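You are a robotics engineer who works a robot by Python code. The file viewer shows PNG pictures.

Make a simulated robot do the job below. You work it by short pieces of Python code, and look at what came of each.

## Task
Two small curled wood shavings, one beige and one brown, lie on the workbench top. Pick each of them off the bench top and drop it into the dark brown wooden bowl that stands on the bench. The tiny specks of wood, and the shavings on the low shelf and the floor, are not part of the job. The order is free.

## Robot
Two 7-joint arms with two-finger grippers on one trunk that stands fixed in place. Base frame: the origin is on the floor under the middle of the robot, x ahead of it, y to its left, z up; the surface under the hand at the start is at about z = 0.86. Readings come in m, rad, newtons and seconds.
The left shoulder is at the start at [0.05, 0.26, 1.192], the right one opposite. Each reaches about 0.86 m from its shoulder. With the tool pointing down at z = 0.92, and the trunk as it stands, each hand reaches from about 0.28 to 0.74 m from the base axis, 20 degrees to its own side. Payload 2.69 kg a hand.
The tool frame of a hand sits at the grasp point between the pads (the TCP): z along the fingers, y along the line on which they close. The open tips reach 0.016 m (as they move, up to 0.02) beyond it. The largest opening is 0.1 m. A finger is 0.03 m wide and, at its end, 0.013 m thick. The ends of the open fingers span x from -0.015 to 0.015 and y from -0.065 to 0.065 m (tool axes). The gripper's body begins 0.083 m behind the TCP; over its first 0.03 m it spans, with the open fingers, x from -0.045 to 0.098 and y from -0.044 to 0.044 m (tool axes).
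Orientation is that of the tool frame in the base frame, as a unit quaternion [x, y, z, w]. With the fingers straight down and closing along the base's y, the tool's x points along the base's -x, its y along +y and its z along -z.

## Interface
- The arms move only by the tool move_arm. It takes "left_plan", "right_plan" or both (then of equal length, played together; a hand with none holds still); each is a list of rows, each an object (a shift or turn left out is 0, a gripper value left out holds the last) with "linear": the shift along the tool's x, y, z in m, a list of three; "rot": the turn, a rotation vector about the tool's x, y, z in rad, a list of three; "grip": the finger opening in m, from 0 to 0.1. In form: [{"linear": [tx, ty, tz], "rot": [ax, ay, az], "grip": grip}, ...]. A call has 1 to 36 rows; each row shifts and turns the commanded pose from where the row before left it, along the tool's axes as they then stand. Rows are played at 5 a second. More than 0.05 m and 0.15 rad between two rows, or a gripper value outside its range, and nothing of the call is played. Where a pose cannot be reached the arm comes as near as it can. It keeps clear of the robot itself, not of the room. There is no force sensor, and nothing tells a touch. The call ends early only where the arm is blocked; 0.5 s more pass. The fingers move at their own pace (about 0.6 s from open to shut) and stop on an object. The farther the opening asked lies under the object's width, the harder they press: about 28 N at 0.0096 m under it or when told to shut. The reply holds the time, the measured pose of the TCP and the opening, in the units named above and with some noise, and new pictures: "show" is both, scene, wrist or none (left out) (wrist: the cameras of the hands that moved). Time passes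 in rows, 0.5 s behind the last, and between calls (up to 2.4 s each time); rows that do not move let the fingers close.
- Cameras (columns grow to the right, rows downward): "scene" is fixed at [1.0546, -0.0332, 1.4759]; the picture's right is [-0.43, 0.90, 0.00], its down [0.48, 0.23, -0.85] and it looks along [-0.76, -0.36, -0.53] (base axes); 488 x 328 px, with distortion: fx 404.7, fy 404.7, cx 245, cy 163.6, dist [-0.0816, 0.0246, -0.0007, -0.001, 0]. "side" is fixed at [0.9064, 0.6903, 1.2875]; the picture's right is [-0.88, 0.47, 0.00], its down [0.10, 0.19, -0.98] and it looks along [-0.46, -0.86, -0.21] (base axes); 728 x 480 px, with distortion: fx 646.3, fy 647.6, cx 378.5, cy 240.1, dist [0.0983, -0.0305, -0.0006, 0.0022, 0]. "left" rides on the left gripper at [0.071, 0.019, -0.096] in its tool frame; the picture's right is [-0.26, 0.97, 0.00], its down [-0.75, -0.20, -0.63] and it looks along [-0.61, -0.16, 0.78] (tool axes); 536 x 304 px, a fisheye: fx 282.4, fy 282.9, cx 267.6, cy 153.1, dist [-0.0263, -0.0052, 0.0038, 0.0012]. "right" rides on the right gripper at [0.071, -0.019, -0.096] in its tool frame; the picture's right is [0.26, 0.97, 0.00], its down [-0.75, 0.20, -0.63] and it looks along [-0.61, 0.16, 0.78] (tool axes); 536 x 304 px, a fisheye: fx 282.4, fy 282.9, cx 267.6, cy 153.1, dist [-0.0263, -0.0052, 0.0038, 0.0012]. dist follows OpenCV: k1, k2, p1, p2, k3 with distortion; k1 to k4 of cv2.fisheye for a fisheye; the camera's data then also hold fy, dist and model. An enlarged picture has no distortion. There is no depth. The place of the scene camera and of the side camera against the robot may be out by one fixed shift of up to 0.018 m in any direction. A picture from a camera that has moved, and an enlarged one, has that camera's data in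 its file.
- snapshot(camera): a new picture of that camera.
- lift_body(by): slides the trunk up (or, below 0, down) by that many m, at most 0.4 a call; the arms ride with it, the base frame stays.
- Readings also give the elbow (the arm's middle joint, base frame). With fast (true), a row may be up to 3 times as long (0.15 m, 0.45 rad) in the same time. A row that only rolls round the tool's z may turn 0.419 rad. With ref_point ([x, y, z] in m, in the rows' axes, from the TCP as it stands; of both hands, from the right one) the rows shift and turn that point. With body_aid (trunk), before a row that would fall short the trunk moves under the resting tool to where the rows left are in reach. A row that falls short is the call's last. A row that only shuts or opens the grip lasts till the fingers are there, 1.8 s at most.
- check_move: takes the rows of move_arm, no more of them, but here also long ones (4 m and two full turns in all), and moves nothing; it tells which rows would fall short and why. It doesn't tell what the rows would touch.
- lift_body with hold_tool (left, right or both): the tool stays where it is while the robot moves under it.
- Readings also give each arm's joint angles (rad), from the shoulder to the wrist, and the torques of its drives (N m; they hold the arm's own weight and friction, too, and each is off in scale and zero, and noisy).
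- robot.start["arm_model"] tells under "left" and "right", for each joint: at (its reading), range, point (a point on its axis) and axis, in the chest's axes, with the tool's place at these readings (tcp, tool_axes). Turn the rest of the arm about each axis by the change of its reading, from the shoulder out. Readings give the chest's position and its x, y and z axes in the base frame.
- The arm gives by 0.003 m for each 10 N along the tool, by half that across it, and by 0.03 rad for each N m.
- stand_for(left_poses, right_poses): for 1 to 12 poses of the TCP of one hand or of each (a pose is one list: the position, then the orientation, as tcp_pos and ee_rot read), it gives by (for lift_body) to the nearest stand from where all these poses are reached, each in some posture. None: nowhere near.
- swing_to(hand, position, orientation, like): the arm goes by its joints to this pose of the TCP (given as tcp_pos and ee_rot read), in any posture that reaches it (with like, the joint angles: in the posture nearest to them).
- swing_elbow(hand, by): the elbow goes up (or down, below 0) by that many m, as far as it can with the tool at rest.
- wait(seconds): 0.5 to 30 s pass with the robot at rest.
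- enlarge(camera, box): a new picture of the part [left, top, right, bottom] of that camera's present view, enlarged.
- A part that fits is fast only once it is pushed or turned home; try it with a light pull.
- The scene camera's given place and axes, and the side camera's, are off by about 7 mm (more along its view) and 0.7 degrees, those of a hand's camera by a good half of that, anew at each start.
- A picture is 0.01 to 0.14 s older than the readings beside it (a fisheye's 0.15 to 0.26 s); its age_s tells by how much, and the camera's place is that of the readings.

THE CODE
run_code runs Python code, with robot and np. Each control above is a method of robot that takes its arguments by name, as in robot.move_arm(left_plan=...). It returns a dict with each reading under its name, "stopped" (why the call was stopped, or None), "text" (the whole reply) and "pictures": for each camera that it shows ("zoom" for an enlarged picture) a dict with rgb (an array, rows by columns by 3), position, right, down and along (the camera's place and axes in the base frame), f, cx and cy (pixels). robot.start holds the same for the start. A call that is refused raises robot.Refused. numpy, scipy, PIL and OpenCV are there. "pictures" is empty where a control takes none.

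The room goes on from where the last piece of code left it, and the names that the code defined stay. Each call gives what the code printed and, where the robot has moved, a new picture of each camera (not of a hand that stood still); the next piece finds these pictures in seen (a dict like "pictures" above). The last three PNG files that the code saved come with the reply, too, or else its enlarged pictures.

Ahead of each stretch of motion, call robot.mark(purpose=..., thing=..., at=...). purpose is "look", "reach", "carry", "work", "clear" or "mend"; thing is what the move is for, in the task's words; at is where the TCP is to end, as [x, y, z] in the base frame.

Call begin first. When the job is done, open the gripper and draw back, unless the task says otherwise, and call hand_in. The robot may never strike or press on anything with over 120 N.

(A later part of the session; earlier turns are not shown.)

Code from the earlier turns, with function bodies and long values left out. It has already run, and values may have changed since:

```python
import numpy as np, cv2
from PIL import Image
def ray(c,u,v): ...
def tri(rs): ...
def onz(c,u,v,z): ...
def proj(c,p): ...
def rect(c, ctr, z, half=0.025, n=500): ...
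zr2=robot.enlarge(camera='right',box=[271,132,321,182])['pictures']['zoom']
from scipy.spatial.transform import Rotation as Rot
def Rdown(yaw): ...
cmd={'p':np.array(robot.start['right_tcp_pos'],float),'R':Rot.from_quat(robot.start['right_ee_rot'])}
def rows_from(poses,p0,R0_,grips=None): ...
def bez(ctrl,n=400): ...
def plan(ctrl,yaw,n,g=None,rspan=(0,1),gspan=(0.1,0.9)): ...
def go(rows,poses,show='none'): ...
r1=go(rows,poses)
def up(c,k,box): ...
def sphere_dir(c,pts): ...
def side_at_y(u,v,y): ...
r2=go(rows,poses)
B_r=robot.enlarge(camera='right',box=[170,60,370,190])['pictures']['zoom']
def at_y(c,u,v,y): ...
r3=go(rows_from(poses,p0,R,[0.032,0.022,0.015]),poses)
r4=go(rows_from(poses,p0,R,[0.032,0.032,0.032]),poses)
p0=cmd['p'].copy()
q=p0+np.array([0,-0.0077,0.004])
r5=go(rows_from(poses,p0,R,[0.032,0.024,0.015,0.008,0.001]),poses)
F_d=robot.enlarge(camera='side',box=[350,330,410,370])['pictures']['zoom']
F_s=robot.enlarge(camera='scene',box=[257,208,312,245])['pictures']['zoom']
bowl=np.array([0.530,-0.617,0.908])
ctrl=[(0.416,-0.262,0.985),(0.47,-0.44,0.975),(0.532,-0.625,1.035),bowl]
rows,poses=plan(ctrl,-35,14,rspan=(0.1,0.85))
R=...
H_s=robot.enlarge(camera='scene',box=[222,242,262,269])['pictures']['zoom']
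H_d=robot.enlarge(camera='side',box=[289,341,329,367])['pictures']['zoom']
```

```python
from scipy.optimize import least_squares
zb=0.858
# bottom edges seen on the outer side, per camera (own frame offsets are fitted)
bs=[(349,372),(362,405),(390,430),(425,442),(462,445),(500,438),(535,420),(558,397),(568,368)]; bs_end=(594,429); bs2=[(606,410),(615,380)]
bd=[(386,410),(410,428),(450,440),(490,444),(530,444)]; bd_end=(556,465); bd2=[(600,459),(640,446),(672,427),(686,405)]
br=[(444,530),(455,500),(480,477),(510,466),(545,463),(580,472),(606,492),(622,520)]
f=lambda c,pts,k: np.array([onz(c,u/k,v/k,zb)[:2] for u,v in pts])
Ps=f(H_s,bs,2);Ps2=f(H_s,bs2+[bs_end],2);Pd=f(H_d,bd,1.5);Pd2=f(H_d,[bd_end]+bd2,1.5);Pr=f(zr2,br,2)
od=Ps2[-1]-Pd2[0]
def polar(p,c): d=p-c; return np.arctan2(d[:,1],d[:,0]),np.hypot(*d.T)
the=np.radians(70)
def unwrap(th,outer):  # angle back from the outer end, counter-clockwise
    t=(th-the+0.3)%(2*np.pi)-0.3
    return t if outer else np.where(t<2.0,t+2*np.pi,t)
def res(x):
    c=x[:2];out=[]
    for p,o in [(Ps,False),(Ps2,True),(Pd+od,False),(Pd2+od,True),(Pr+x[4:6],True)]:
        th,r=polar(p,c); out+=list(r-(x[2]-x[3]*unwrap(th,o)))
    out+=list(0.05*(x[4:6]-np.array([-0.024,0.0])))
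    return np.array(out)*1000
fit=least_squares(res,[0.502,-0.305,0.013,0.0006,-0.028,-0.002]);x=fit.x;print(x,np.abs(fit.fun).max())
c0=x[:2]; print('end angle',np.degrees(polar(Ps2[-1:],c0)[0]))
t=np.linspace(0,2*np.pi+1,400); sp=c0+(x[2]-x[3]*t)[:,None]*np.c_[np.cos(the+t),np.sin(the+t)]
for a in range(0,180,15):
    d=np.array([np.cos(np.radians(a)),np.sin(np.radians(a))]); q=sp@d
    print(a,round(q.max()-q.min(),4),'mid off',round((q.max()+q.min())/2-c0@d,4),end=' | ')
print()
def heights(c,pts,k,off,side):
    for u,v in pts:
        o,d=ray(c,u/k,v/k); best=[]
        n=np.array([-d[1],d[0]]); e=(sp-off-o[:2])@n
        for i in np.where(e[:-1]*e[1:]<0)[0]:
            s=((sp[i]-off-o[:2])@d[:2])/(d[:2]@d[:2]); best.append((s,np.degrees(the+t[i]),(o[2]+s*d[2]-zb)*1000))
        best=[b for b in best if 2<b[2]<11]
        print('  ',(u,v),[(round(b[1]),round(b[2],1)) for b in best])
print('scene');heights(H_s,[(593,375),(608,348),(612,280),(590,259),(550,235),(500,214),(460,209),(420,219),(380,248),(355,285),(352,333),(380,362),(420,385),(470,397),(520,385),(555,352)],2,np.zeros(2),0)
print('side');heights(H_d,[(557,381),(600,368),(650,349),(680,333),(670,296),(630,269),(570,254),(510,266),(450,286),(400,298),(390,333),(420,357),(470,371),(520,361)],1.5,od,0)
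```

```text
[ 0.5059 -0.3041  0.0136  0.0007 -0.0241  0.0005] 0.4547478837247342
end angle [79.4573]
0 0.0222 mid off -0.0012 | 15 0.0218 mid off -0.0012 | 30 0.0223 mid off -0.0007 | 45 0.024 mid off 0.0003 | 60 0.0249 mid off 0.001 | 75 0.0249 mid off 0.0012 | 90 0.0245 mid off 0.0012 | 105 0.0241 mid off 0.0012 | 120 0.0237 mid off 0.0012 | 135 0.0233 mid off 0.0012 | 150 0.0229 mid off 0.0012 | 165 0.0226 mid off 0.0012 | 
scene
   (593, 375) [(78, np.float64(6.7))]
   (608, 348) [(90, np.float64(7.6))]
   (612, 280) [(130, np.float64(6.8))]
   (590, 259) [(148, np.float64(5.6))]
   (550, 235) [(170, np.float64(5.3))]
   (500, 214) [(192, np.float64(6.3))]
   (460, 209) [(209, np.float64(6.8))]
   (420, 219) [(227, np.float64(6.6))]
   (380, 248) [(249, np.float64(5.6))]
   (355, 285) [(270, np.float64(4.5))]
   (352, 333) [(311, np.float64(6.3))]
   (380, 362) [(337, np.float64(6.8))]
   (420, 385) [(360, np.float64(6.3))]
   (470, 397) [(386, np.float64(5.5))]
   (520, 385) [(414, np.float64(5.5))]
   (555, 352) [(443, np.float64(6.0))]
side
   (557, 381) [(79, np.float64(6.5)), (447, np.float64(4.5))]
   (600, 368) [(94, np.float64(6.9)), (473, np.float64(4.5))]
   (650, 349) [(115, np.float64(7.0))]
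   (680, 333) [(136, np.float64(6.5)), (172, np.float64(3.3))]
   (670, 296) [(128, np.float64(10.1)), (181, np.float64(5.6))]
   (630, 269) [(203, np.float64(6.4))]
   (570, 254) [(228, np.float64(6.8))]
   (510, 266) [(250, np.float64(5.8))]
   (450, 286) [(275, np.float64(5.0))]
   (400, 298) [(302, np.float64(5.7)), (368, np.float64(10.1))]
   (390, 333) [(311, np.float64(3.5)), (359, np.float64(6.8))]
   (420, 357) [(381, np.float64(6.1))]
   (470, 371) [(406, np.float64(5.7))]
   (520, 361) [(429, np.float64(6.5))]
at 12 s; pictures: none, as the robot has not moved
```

```python
robot.mark(purpose='clear',thing='brown wood shaving',at=[float(x) for x in cmd['p']])
p0=cmd['p'].copy(); R=cmd['R']
poses=[(p0,R),(p0,R)]
r7=go(rows_from(poses,p0,R,[0.018,0.032]),poses)
I_r=robot.enlarge(camera='right',box=[140,20,390,230])['pictures']['zoom']
for nm,ps,pd in [('F far +x bulb',(153,181),(202,184)),('F near +x bulb',(249,212),(283,246))]:
    print(nm,tri([ray(F_s,*ps),ray(F_d,*pd)]))
```

```text
stopped None t 13.4 cmd [ 0.53  -0.617  0.908] meas [0.5275, -0.6154, 0.909] [0.299, 0.954, 0.0, 0.004] w 0.0317
joints [-1.15, 2.407, 0.026, 0.925, -0.36, 0.991, -3.014] tq [15.26, 4.59, 1.56, -8.75, 0.01, -0.01, -0.04] elbow [0.2769, -0.4816, 1.27] chest [-0.0009, 0.0002, 1.1903]
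F far +x bulb (array([ 0.4152, -0.2687,  0.8715]), [0.0053, 0.0053])
F near +x bulb (array([ 0.4154, -0.2426,  0.8712]), [0.0054, 0.0054])
at 14 s; pictures: scene, right, side, 058_zoom.png
```

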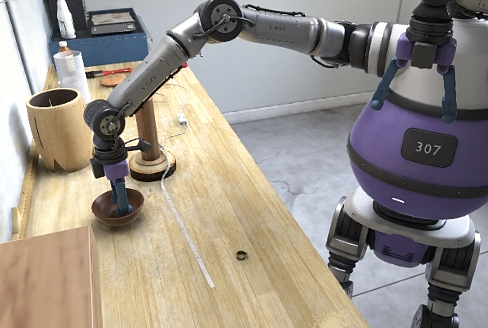

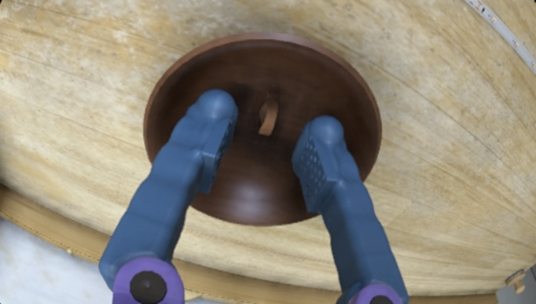

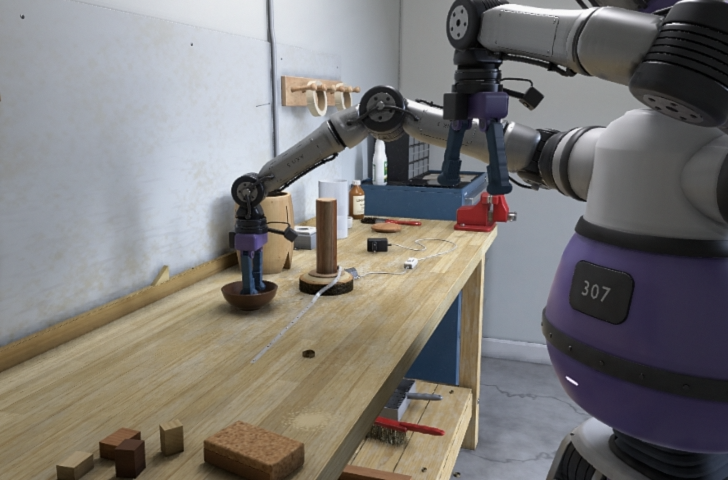

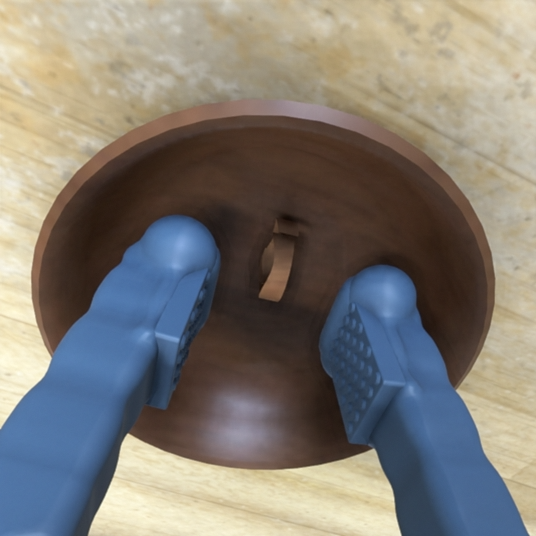

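```python
tgt=np.array([0.523,-0.305,0.912])
ctrl=[(0.530,-0.622,1.02),(0.524,-0.46,0.975),(0.523,-0.305,0.99),tgt]
rows,poses=plan(ctrl,-70,12,g=(0.032,0.04),rspan=(0.1,0.85),gspan=(0.3,0.32))
for p,R in poses: print(p,round(np.linalg.norm(p[:2]-bowl[:2]),3))
ck=robot.check_move(right_plan=rows)['text'];print(ck)
if 'every row' in ck:
    robot.mark(purpose='reach',thing='beige wood shaving',at=[0.523,-0.305,0.878])
    r8=go(rows,poses)
    J_r=robot.enlarge(camera='right',box=[170,60,370,190])['pictures']['zoom']
    J_d=robot.enlarge(camera='side',box=[265,310,355,369])['pictures']['zoom']
    J_s=robot.enlarge(camera='scene',box=[200,210,290,270])['pictures']['zoom']
```

```text
rows 12 len 0.383 max step 0.0431 max rot 0.092
[ 0.53   -0.6167  0.9208] 0.0
[ 0.5297 -0.6098  0.9439] 0.007
[ 0.5289 -0.587   0.966 ] 0.03
[ 0.5278 -0.5514  0.9781] 0.066
[ 0.5267 -0.5104  0.9825] 0.107
[ 0.5257 -0.4673  0.9822] 0.15
[ 0.5248 -0.4244  0.9784] 0.193
[ 0.524  -0.3836  0.9716] 0.233
[ 0.5235 -0.3475  0.9609] 0.27
[ 0.5231 -0.3198  0.9448] 0.297
[ 0.523  -0.3067  0.9246] 0.31
[ 0.523 -0.305  0.912] 0.312
every row is in reach
stopped None t 16.5 cmd [ 0.523 -0.305  0.912] meas [0.5236, -0.3054, 0.9134] [0.572, 0.82, -0.001, -0.001] w 0.0401
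joints [-1.087, 2.525, 0.576, 1.602, -1.1, 0.92, -1.3] tq [16.44, 1.73, 4.31, -3.95, 0.03, -0.18, -0.04] elbow [0.2988, -0.4437, 1.3057] chest [0.0007, -0.0008, 1.1934]
at 17 s; pictures: scene, right, side, 062_zoom.png, 063_zoom.png, 064_zoom.png
```

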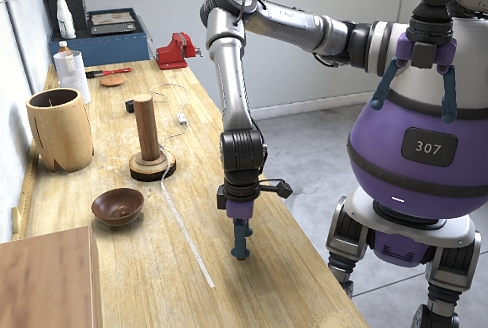

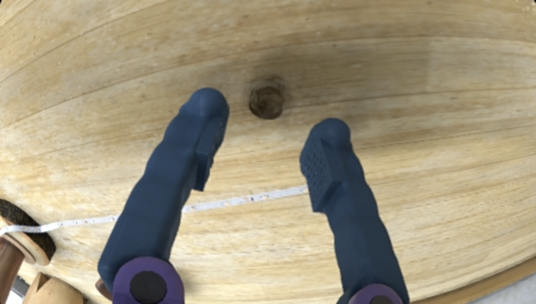

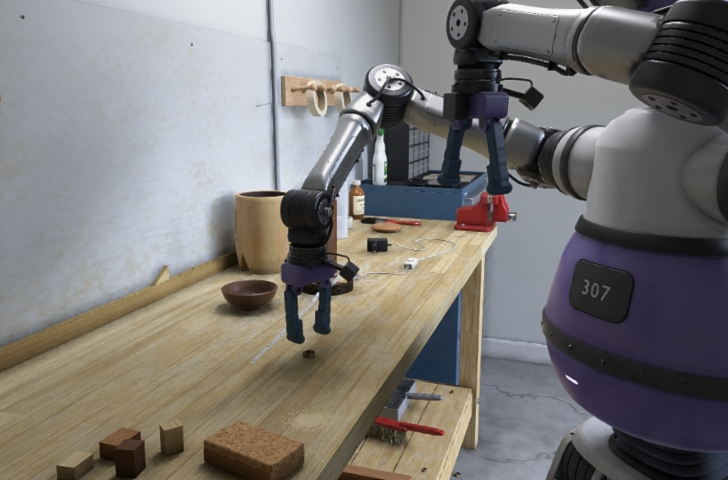

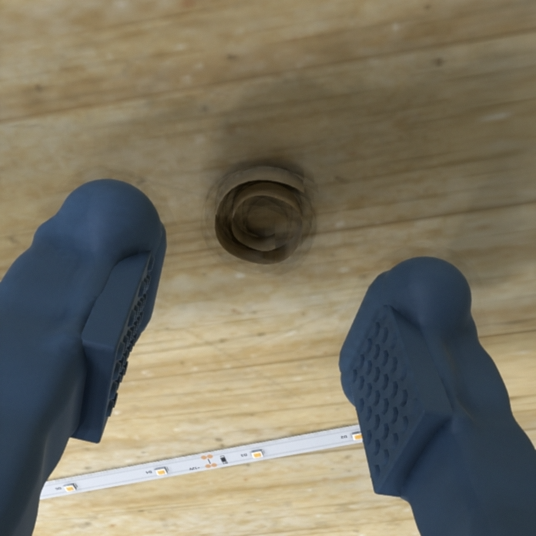

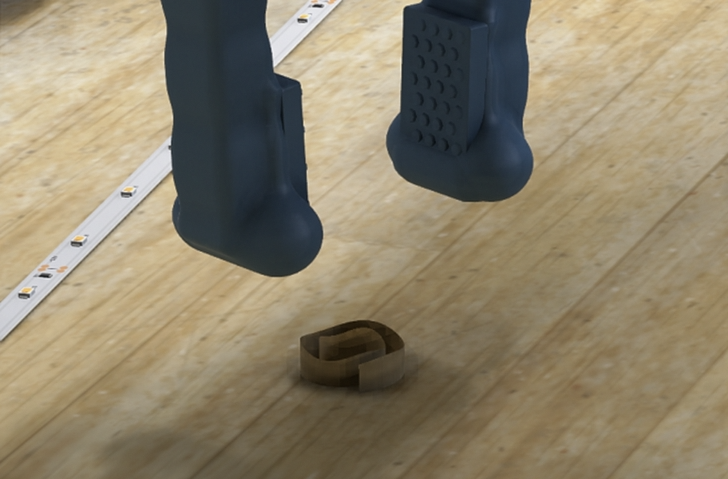

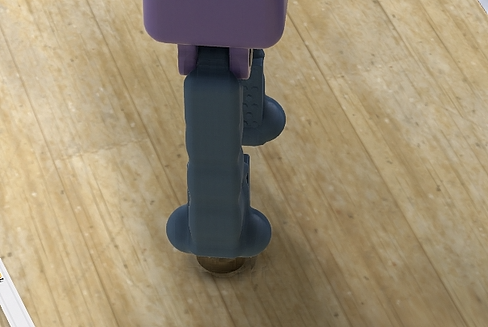

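```python
K_r=robot.enlarge(camera='right',box=[236,72,296,132])['pictures']['zoom']
Image.fromarray(up(K_r,2,(0,0,536,536))).save('c.png')
nb=tri([ray(J_s,249,231),ray(J_d,281,235)]); fb=tri([ray(J_s,263,119),ray(J_d,494,163)])
print('near bulb',nb,'far bulb',fb)
mid=(nb[0]+fb[0])/2; xt=cmd['R'].apply([1,0,0]); yt=cmd['R'].apply([0,1,0])
mid_c=mid-0.0105*xt
print('sep',np.linalg.norm(nb[0]-fb[0]),'mid',mid_c)
sc=tri([ray(H_s,481/2,327/2),ray(H_d,536/1.5,357/1.5)]); print('shav',sc)
print('end bottom',tri([ray(H_s,594/2,429/2),ray(H_d,556/1.5,465/1.5)]))
d=sc[0]-mid_c; print('offset tool x,y',d@xt,d@yt,'dz',d[2])
# hand camera, same reference as for the brown one
for z in (0.861,):
    p=onz(J_r,260,215,z); print(p, (p-np.array(r8['right_tcp_pos']))@xt,(p-np.array(r8['right_tcp_pos']))@yt)
p=onz(B_r,256,285,0.861); print('brown in B',(p-np.array(r2['right_tcp_pos']))@np.array([-1,0,0]),(p-np.array(r2['right_tcp_pos']))[1])
```

```text
near bulb (array([ 0.5349, -0.2811,  0.9001]), [0.0048, 0.0048]) far bulb (array([ 0.4776, -0.3024,  0.8995]), [0.005, 0.005])
sep 0.06116199154349634 mid [ 0.5098 -0.3016  0.8998]
shav (array([ 0.5114, -0.3021,  0.8616]), [0.0049, 0.0049])
end bottom (array([ 0.515 , -0.2895,  0.8583]), [0.0048, 0.0048])
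offset tool x,y -0.000970824571895031 0.0012534208724496424 dz -0.038228567128461566
[ 0.5267 -0.3125  0.861 ] -0.007755373246705007 0.0005139672034185888
brown in B -0.004145979873515948 0.0015061367740155651
at 17 s; pictures: c.png
```

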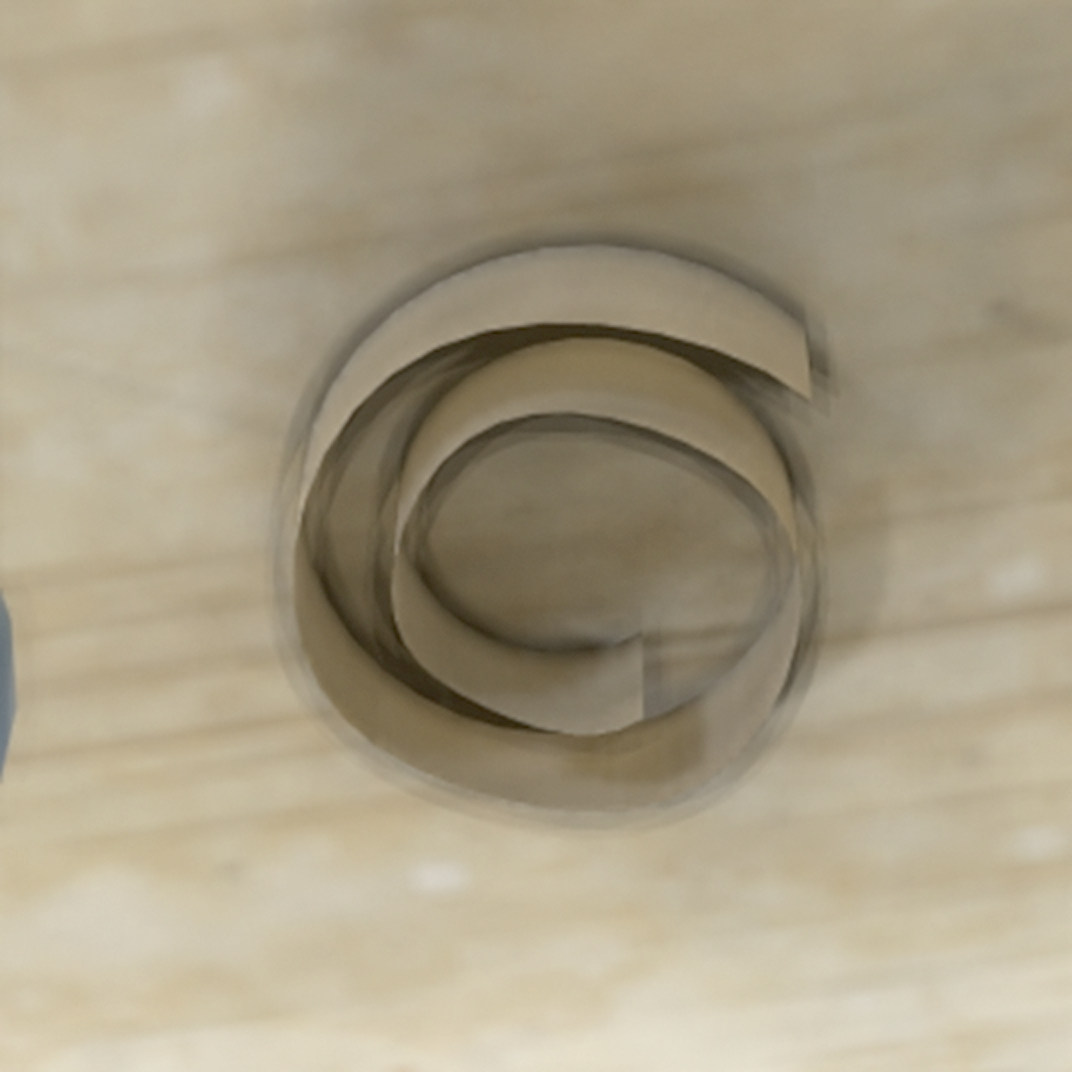

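```python
q=cmd['p']-0.001*xt+0.0003*yt; q[2]=0.8773
rows,poses=plan([np.array([q[0],q[1],0.90]),q],-70,4)
r9=go(rows,poses)
L_r=robot.enlarge(camera='right',box=[200,75,330,175])['pictures']['zoom']
L_d=robot.enlarge(camera='side',box=[275,330,345,376])['pictures']['zoom']
L_s=robot.enlarge(camera='scene',box=[200,222,290,282])['pictures']['zoom']
```

```text
rows 4 len 0.035 max step 0.0109 max rot 0.0
stopped None t 17.8 cmd [ 0.5236 -0.3058  0.8773] meas [0.5249, -0.3067, 0.8796] [0.572, 0.82, 0.0, 0.0] w 0.0401
joints [-1.162, 2.545, 0.564, 1.569, -1.119, 0.855, -1.297] tq [14.68, 1.96, 4.07, -4.28, 0.06, -0.07, -0.01] elbow [0.3136, -0.4363, 1.287] chest [0.0004, -0.0005, 1.1934]
at 18 s; pictures: scene, right, side, 068_zoom.png, 069_zoom.png, 070_zoom.png
```

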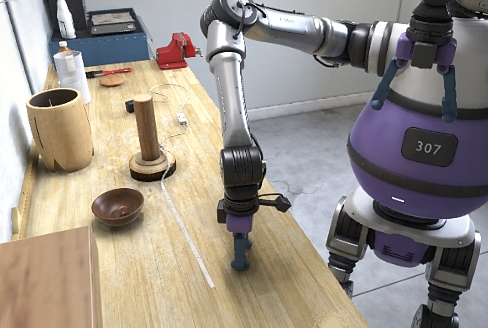

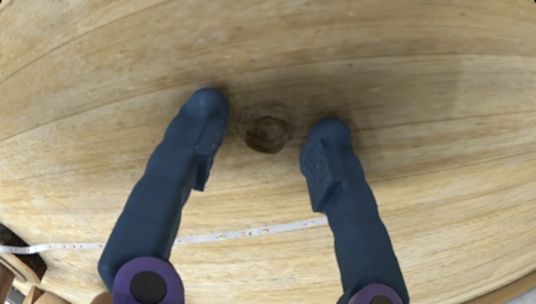

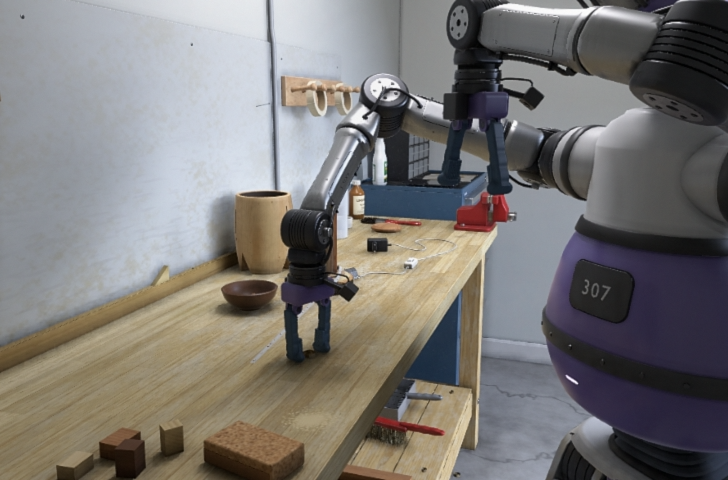

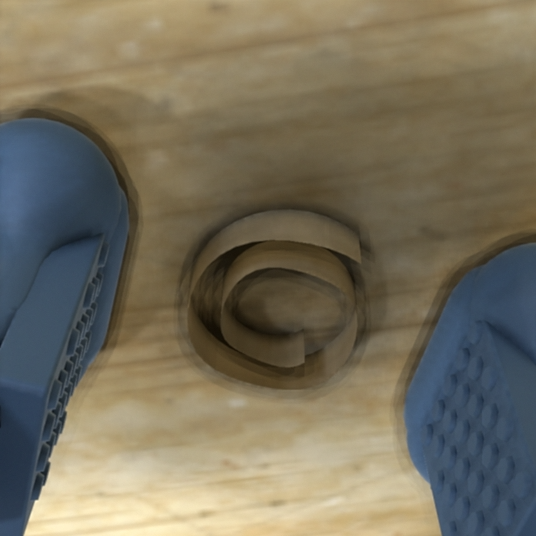

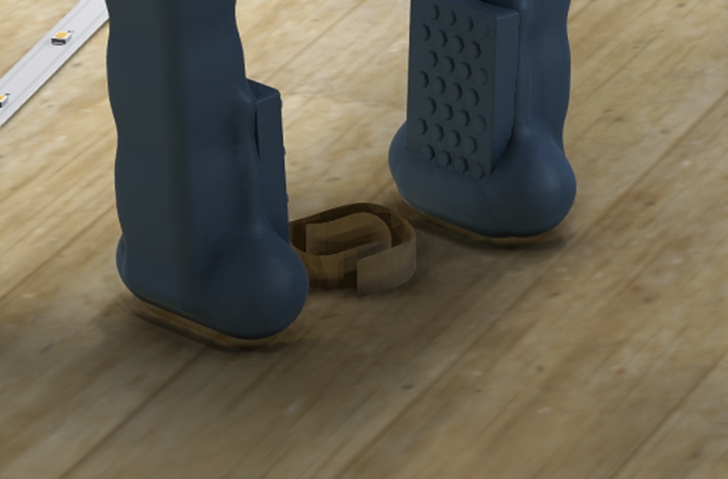

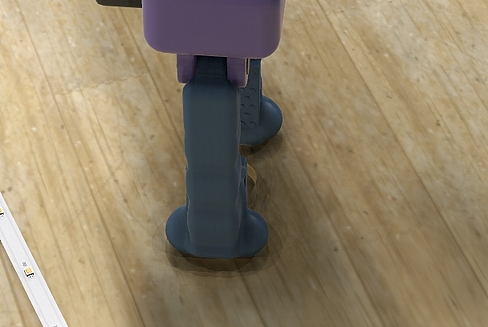

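```python
nb=tri([ray(L_s,247,232),ray(L_d,255,286)]); fb=tri([ray(L_s,260,119),ray(L_d,526,186)])
print(nb,fb); mid_c=(nb[0]+fb[0])/2-0.0105*xt; d=sc[0]-mid_c; print('offset',d@xt,d@yt,d[2])
top=[(361,263),(330,250),(290,240),(250,243),(215,260),(195,285),(188,315),(192,345),(215,370),(250,384),(290,389),(325,380),(348,355),(357,320)]
pts=np.array([onz(L_r,u,v,0.863) for u,v in top])-np.array(r9['right_tcp_pos'])
qy=pts@yt; qx=pts@xt; print('width',qy.max()-qy.min(),'mid',(qy.max()+qy.min())/2); print(np.c_[qx,qy]*1000)
top=[(313,266),(290,252),(260,248),(230,253),(208,270),(201,295),(208,318),(230,333),(258,339),(285,332),(302,312)]
pts=np.array([onz(B_r,u,v,0.863) for u,v in top])-np.array(r2['right_tcp_pos']); print('brown',np.ptp(pts[:,1]),(pts[:,1].max()+pts[:,1].min())/2)
```

```text
(array([ 0.5362, -0.2811,  0.8672]), [0.0048, 0.0048]) (array([ 0.4791, -0.3026,  0.8665]), [0.0048, 0.0048])
offset -0.00037509913251296544 -4.225474666494232e-06 -0.005289788305769982
width 0.02143331802678129 mid -0.0007966364967213514
[[  3.9884   7.2762]
 [  4.7882   3.1095]
 [  4.8956  -1.9129]
 [  3.2557  -6.4318]
 [ -0.1673  -9.9453]
 [ -4.3437 -11.5133]
 [ -8.9945 -11.4012]
 [-13.4785  -9.9196]
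 [-16.7001  -6.1517]
 [-17.8022  -1.1588]
 [-17.2612   4.1719]
 [-14.598    8.2216]
 [ -9.8554   9.92  ]
 [ -4.2479   9.3689]]
brown 0.02095420503994702 0.0015404505686729547
at 18 s; pictures: none, as the robot has not moved
```

```python
p0=cmd['p'].copy(); R=cmd['R']; q=p0+np.array([0,0,-0.0005])-0.0006*yt
poses=[(q,R)]*4
r10=go(rows_from(poses,p0,R,[0.031,0.025,0.021,0.017]),poses)
M_r=robot.enlarge(camera='right',box=[200,75,330,175])['pictures']['zoom']
M_d=robot.enlarge(camera='side',box=[275,330,345,376])['pictures']['zoom']
M_s=robot.enlarge(camera='scene',box=[200,222,290,282])['pictures']['zoom']
```

```text
stopped None t 20.0 cmd [ 0.5231 -0.306   0.8768] meas [0.523, -0.3067, 0.8828] [0.573, 0.82, -0.001, 0.002] w 0.0177
joints [-1.155, 2.545, 0.562, 1.574, -1.121, 0.859, -1.293] tq [12.57, 2.08, 3.23, -3.26, 0.09, -0.9, -0.02] elbow [0.3138, -0.4358, 1.2895] chest [-0.0011, 0.0005, 1.1923]
at 20 s; pictures: scene, right, side, 073_zoom.png, 074_zoom.png, 075_zoom.png
```

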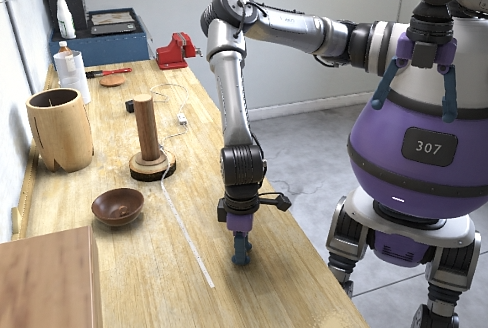

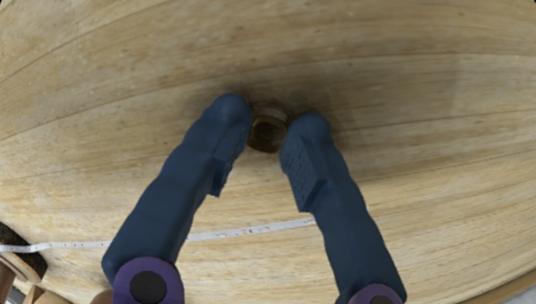

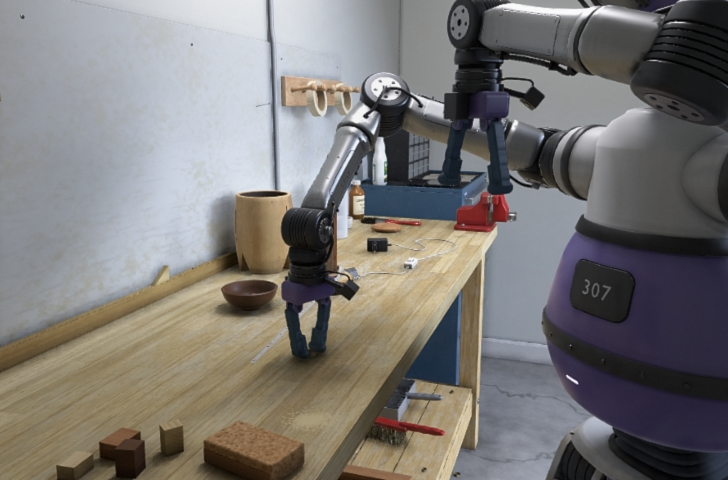

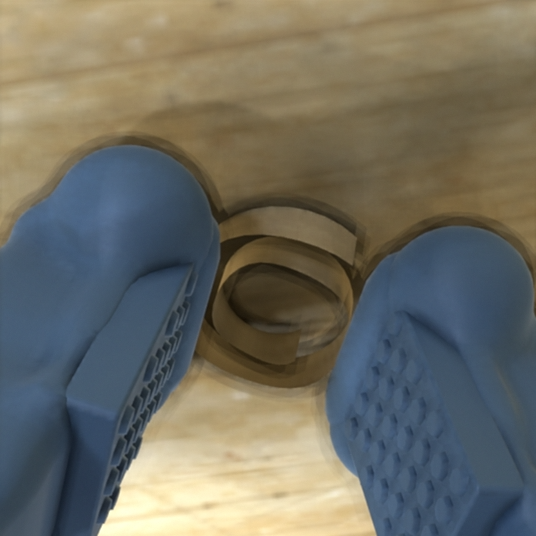

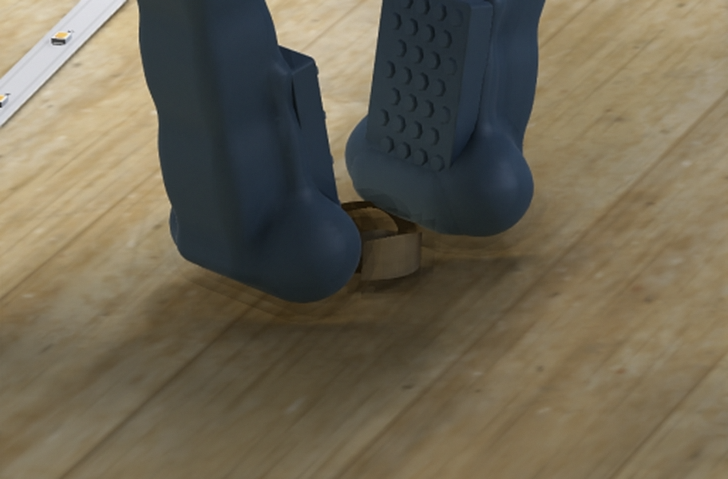

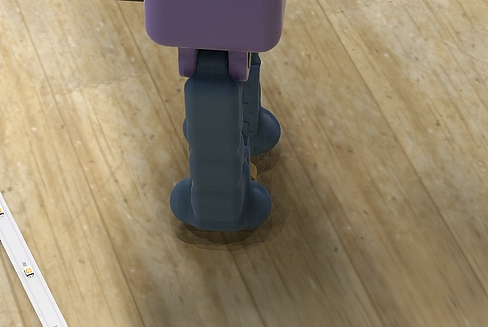

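```python
nb=tri([ray(M_s,251,205),ray(M_d,307,249)]); fb=tri([ray(M_s,258,131),ray(M_d,483,186)])
print(nb,fb,np.linalg.norm(nb[0]-fb[0]))
N_d=robot.enlarge(camera='side',box=[288,338,330,366])['pictures']['zoom']
N_s=robot.enlarge(camera='scene',box=[222,238,262,270])['pictures']['zoom']
def up2(c,k,box,g=0.5):
    im=c['rgb'][box[1]:box[3],box[0]:box[2]]
    im=np.clip((im/255.)**g*300,0,255).astype(np.uint8)
    return cv2.resize(im,None,fx=k,fy=k,interpolation=cv2.INTER_CUBIC)
Image.fromarray(np.hstack([up2(L_d,4,(270,170,470,340)),up2(M_d,4,(270,170,470,340))])).save('a.png')
Image.fromarray(np.hstack([up2(L_r,3,(150,170,410,420)),up2(M_r,3,(150,170,410,420))])).save('b.png')
Image.fromarray(np.hstack([up2(L_s,5,(160,100,310,280)),up2(M_s,5,(160,100,310,280))])).save('c.png')
print(r10['text'])
```

```text
(array([ 0.5259, -0.2843,  0.8705]), [0.0047, 0.0047]) (array([ 0.4884, -0.2992,  0.8695]), [0.0048, 0.0048]) 0.04035956566312716
time: 20.0
left_tcp_pos: [0.3721, -0.0482, 1.1917]
left_ee_rot: [-0.001, 1.0, 0.0, 0.002]
left_width: 0.1001
left_joint angles: [1.991, 0.073, -1.412, 1.555, -1.147, 1.752, -1.585]
left_joint torques: [15.13, 4.11, 6.23, -3.34, 0.08, -0.1, -0.11]
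left_elbow: [0.3499, 0.2633, 1.3316]
right_tcp_pos: [0.523, -0.3067, 0.8828]
right_ee_rot: [0.573, 0.82, -0.001, 0.002]
right_width: 0.0177
right_joint angles: [-1.155, 2.545, 0.562, 1.574, -1.121, 0.859, -1.293]
right_joint torques: [12.57, 2.08, 3.23, -3.26, 0.09, -0.9, -0.02]
right_elbow: [0.3138, -0.4358, 1.2895]
right joints allow a turn about the tool's z of: [4.189, -1.571]
trunk travel left (down, up): [-0.25, 0.073]
chest position: [-0.0011, 0.0005, 1.1923]
chest axes: [[1.0, 0.0, 0.0011], [0.0, 1.0, -0.0004], [-0.0011, 0.0004, 1.0]]
at 20 s; pictures: a.png, b.png, c.png
```

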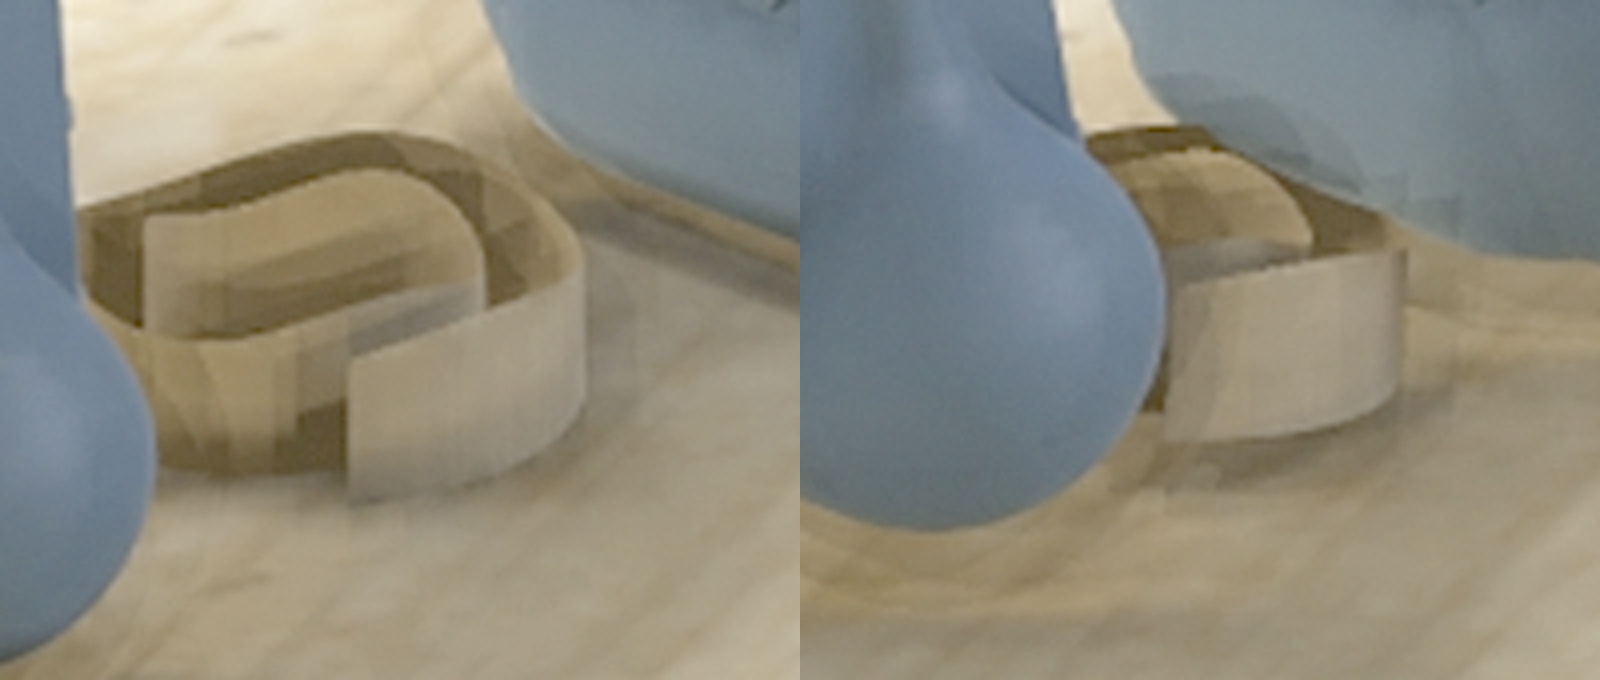

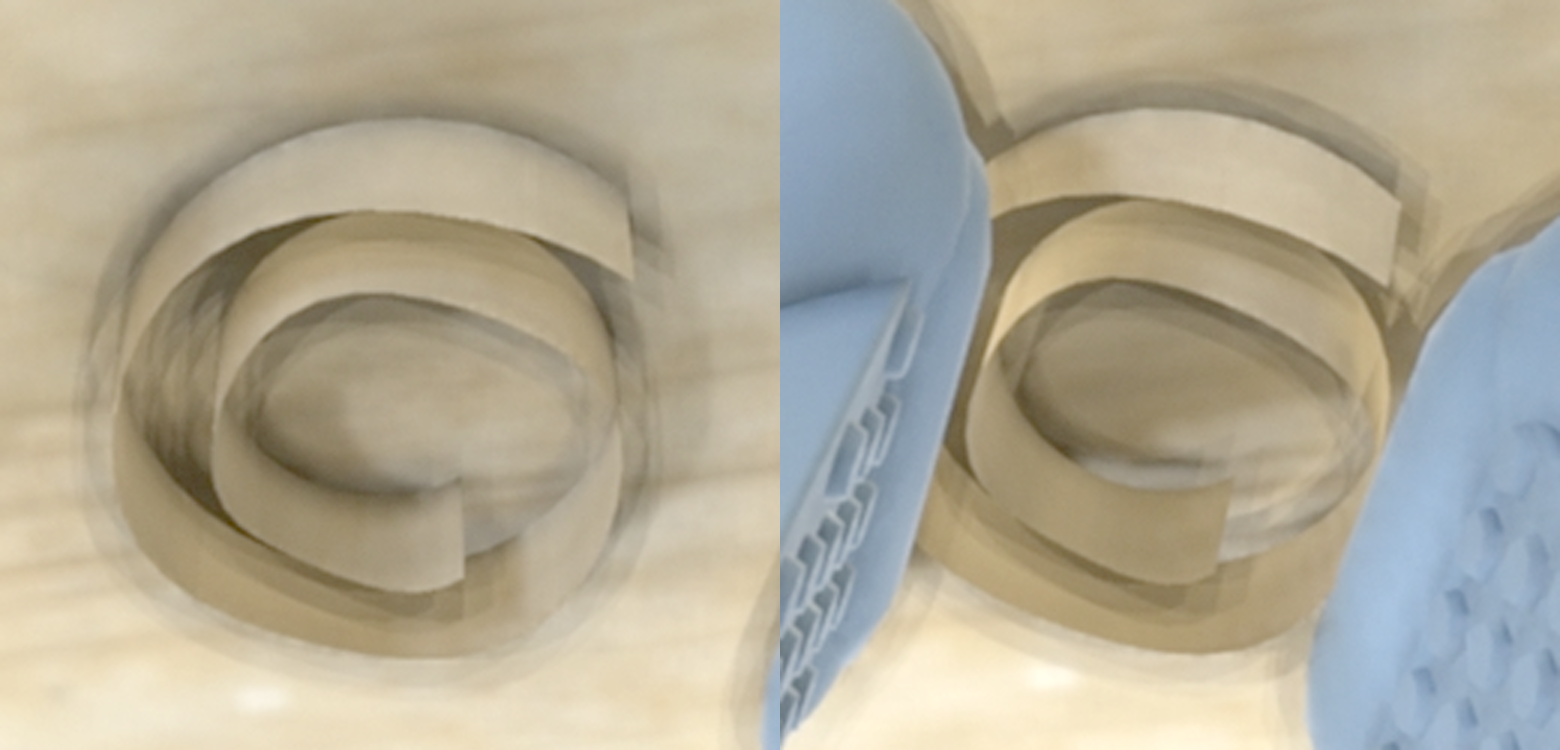

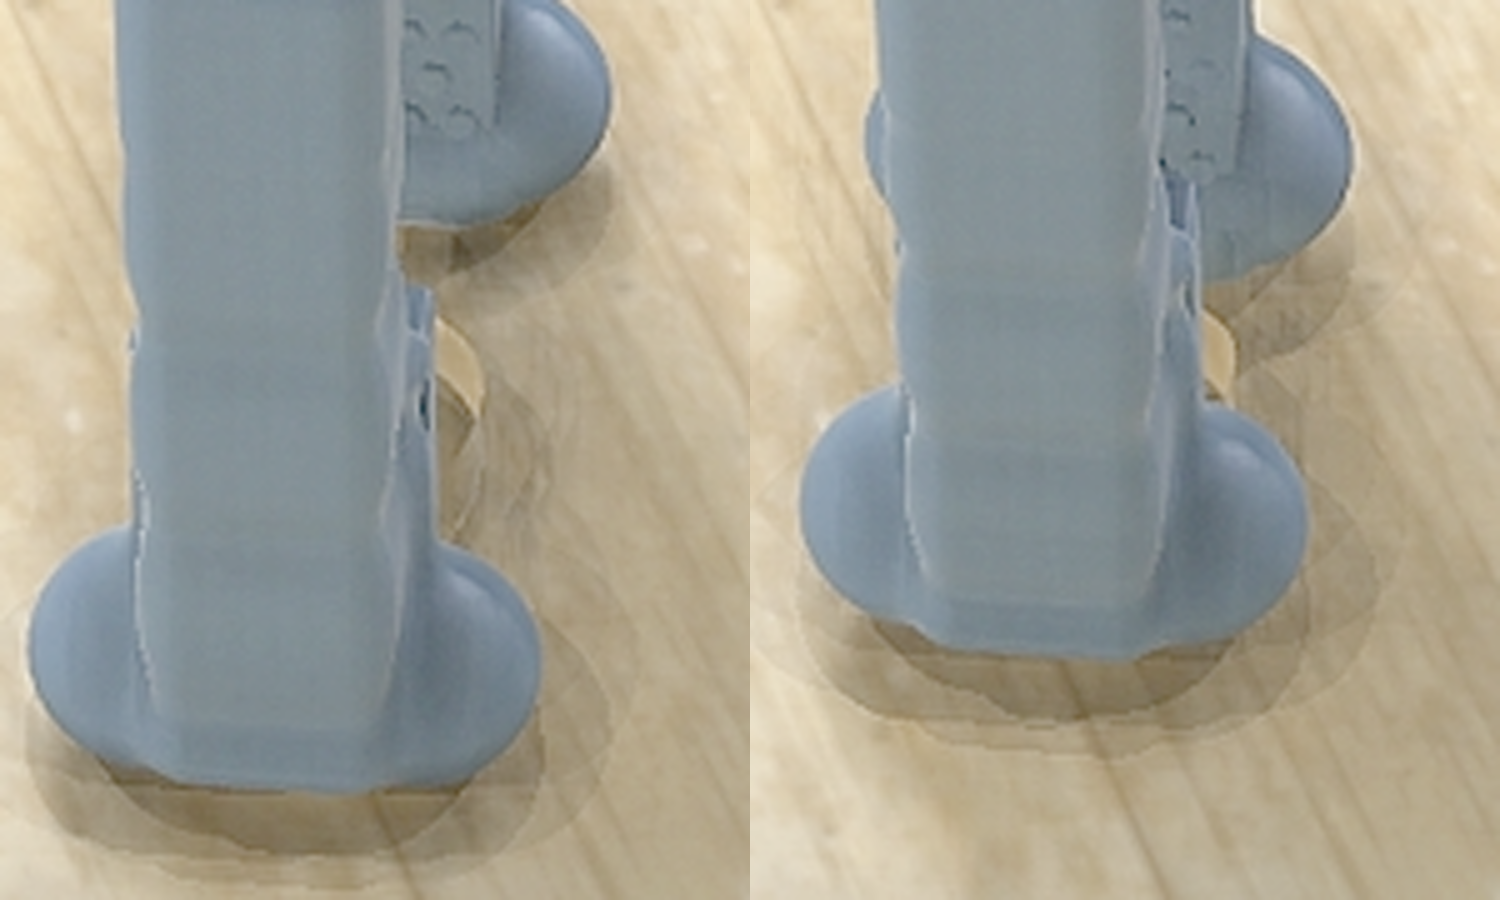

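```python
am=robot.start['arm_model']['right']
def fk(q):
    pts=np.array(am['point'],float);ax=np.array(am['axis'],float);tcp=np.array(am['tcp'],float)
    for i in range(7):
        Rr=Rot.from_rotvec(ax[i]/np.linalg.norm(ax[i])*(q[i]-am['at'][i]));o=pts[i].copy()
        pts[i+1:]=Rr.apply(pts[i+1:]-o)+o if i<6 else pts[i+1:]
        if i<6: ax[i+1:]=Rr.apply(ax[i+1:])
        tcp=Rr.apply(tcp-o)+o
    return pts,ax,tcp
def force(ra,rb):
    pts,ax,tcp=fk(rb['right_joint angles']); tip=tcp+np.array([0,0,-0.016])
    J=np.array([np.cross(ax[i],tip-pts[i]) for i in range(7)])
    dt=np.array(rb['right_joint torques'])-np.array(ra['right_joint torques'])
    w=np.array([1,1,1.5,1.5,4,4,4.])
    F=np.linalg.lstsq(-J*w[:,None],dt*w,rcond=None)[0]; return F,dt+J@F
for n,a,b in [('B-A',r1,r2),('C-B',r2,r3),('D-B',r2,r4),('F-B',r2,r5),('L-J',r8,r9),('M-L',r9,r10),('M-J',r8,r10)]:
    print(n,*force(a,b))
for n,r in [('A',r1),('B',r2),('C',r3),('D',r4),('F',r5),('J',r8),('L',r9),('M',r10)]:
    print(n,fk(r['right_joint angles'])[2]+np.array(r['chest position']),r['right_tcp_pos'])
print('end top',tri([ray(M_r,150+(1388-780)/3,170+287/3),ray(M_d,270+(1175-800)/4,170+287/4)]),'before',tri([ray(L_r,150+632/3,170+280/3),ray(L_d,270+350/4,170+361/4)]))
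```

```text
B-A [ 0.532  -0.437   0.5073] [ 0.0583 -0.1823  0.0309  0.3464 -0.1349 -0.0079  0.11  ]
C-B [-0.6657 -0.4184  3.8128] [-0.4487  0.0561  0.2145 -0.5314  0.1717  0.0583 -0.0401]
D-B [-0.0488  0.1611  1.2233] [-0.2983 -0.0892  0.1315 -0.419   0.1475  0.0326 -0.08  ]
F-B [ 0.1065  0.5125 -0.8345] [-0.121  -0.0524  0.0249 -0.2961  0.1133  0.0092 -0.06  ]
L-J [-0.1006  0.1252  2.3456] [-0.6805  0.3072  0.3329 -0.5404  0.0566  0.1112  0.03  ]
M-L [-2.3899 -2.0931  7.6783] [ 0.7476 -0.4683 -0.3928  0.5244 -0.0227 -0.1294 -0.0103]
M-J [-2.4904 -1.9613 10.0183] [ 0.0634 -0.1586 -0.0596 -0.0159  0.0337 -0.0182  0.0197]
A [ 0.4133 -0.2542  0.9244] [0.4138, -0.2539, 0.9239]
B [ 0.4148 -0.2534  0.8814] [0.4161, -0.2545, 0.8811]
C [ 0.4152 -0.253   0.8825] [0.416, -0.2521, 0.8826]
D [ 0.4149 -0.2516  0.879 ] [0.4147, -0.2525, 0.8795]
F [ 0.4152 -0.2601  0.8823] [0.4163, -0.2595, 0.8822]
J [ 0.5238 -0.3063  0.9146] [0.5236, -0.3054, 0.9134]
L [ 0.5247 -0.3069  0.8807] [0.5249, -0.3067, 0.8796]
M [ 0.5227 -0.3063  0.8819] [0.523, -0.3067, 0.8828]
end top (array([ 0.5221, -0.2944,  0.8681]), [0.0076, 0.0076]) before (array([ 0.523 , -0.2942,  0.8649]), [0.0072, 0.0072])
at 20 s; pictures: none, as the robot has not moved
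```

```python
robot.mark(purpose='carry',thing='beige wood shaving',at=[0.523,-0.306,0.891])
p0=cmd['p'].copy(); R=cmd['R']
poses=[(p0+np.array([0,0,dz]),R) for dz in (0.003,0.007,0.013)]
r11=go(rows_from(poses,p0,R),poses)
O_r=robot.enlarge(camera='right',box=[200,75,330,175])['pictures']['zoom']
O_d=robot.enlarge(camera='side',box=[275,330,345,376])['pictures']['zoom']
Image.fromarray(up2(O_r,1.5,(0,0,536,536),0.6)).save('a.png');Image.fromarray(up2(O_d,1.5,(0,0,728,480),0.6)).save('b.png')
```

```text
stopped None t 20.9 cmd [ 0.5231 -0.306   0.8898] meas [0.5231, -0.3067, 0.8922] [0.573, 0.82, 0.0, 0.001] w 0.0167
joints [-1.131, 2.538, 0.562, 1.59, -1.115, 0.871, -1.293] tq [15.77, 1.37, 4.19, -3.97, 0.04, 0.05, -0.03] elbow [0.3099, -0.4396, 1.2945] chest [-0.0013, -0.0, 1.1926]
at 21 s; pictures: scene, right, side, a.png, b.png
```

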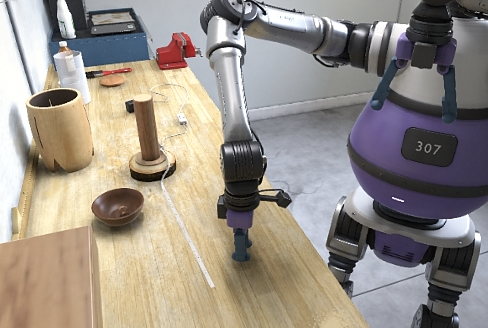

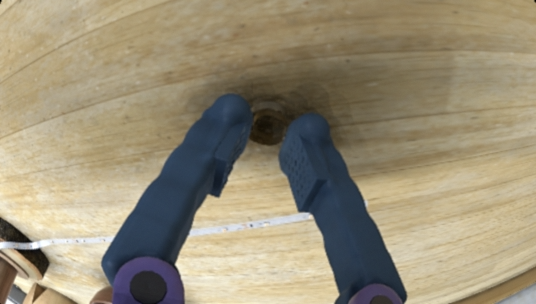

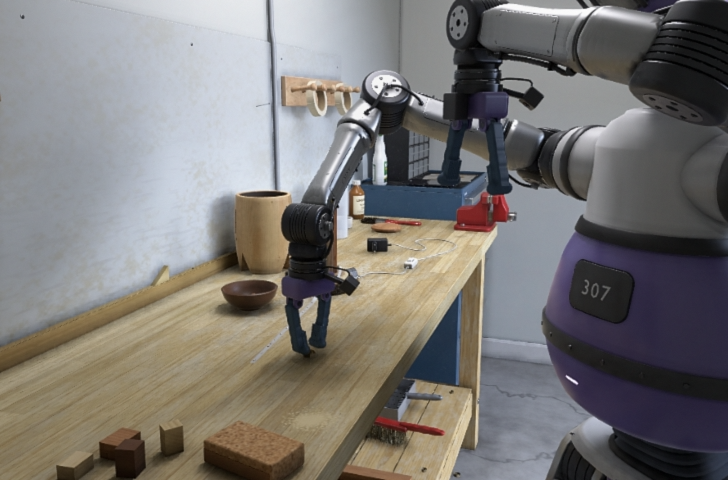

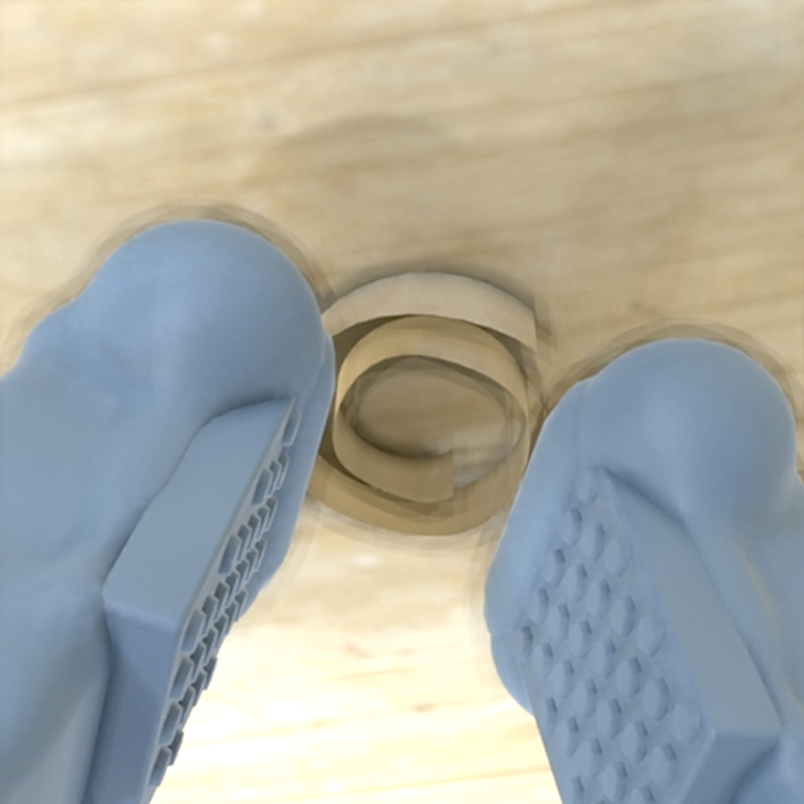

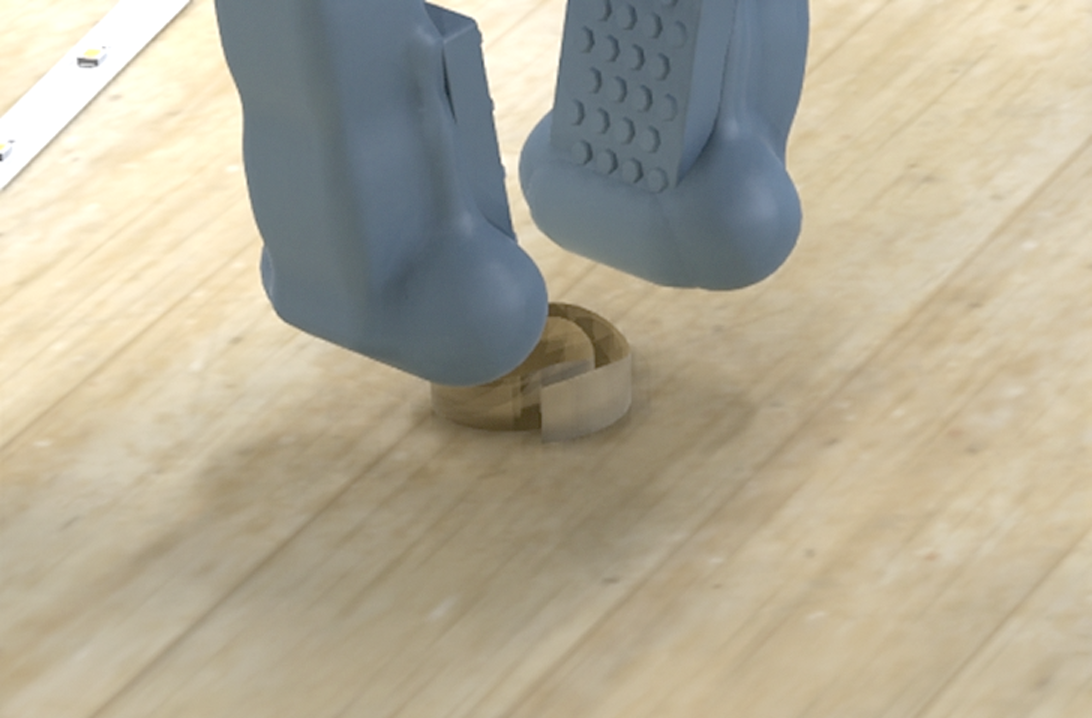

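```python
q=np.array([0.5231,-0.306,0.8725])
p0=cmd['p'].copy(); R=cmd['R']
poses=[(np.array([q[0],q[1],z]),R) for z in (0.8895,0.885,0.879,0.875,0.8725)]
rows=rows_from(poses,p0,R,[0.034]*5)
print(robot.check_move(right_plan=rows)['text'])
robot.mark(purpose='mend',thing='beige wood shaving',at=[0.523,-0.306,0.876])
r12=go(rows,poses)
print('force',*force(r11,r12), fk(r12['right_joint angles'])[2]+np.array(r12['chest position']), fk(r11['right_joint angles'])[2]+np.array(r11['chest position']))
Q_r=robot.enlarge(camera='right',box=[200,75,330,175])['pictures']['zoom']
Q_d=robot.enlarge(camera='side',box=[275,330,345,376])['pictures']['zoom']
Q_s=robot.enlarge(camera='scene',box=[200,222,290,282])['pictures']['zoom']
```

```text
every row is in reach
stopped None t 22.8 cmd [ 0.5231 -0.306   0.8725] meas [0.5232, -0.3061, 0.8795] [0.573, 0.82, 0.0, 0.002] w 0.0336
joints [-1.154, 2.557, 0.543, 1.571, -1.103, 0.841, -1.304] tq [12.4, 1.48, 2.83, -3.03, -0.08, -0.95, -0.01] elbow [0.3142, -0.4355, 1.2918] chest [-0.0009, 0.0003, 1.1918]
force [-3.5327 -1.8927 11.0435] [ 0.6942 -0.3986 -0.3475  0.5295 -0.0397 -0.1202  0.0197] [ 0.5226 -0.3066  0.8781] [ 0.521  -0.3059  0.8915]
at 23 s; pictures: scene, right, side, 085_zoom.png, 086_zoom.png, 087_zoom.png
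```

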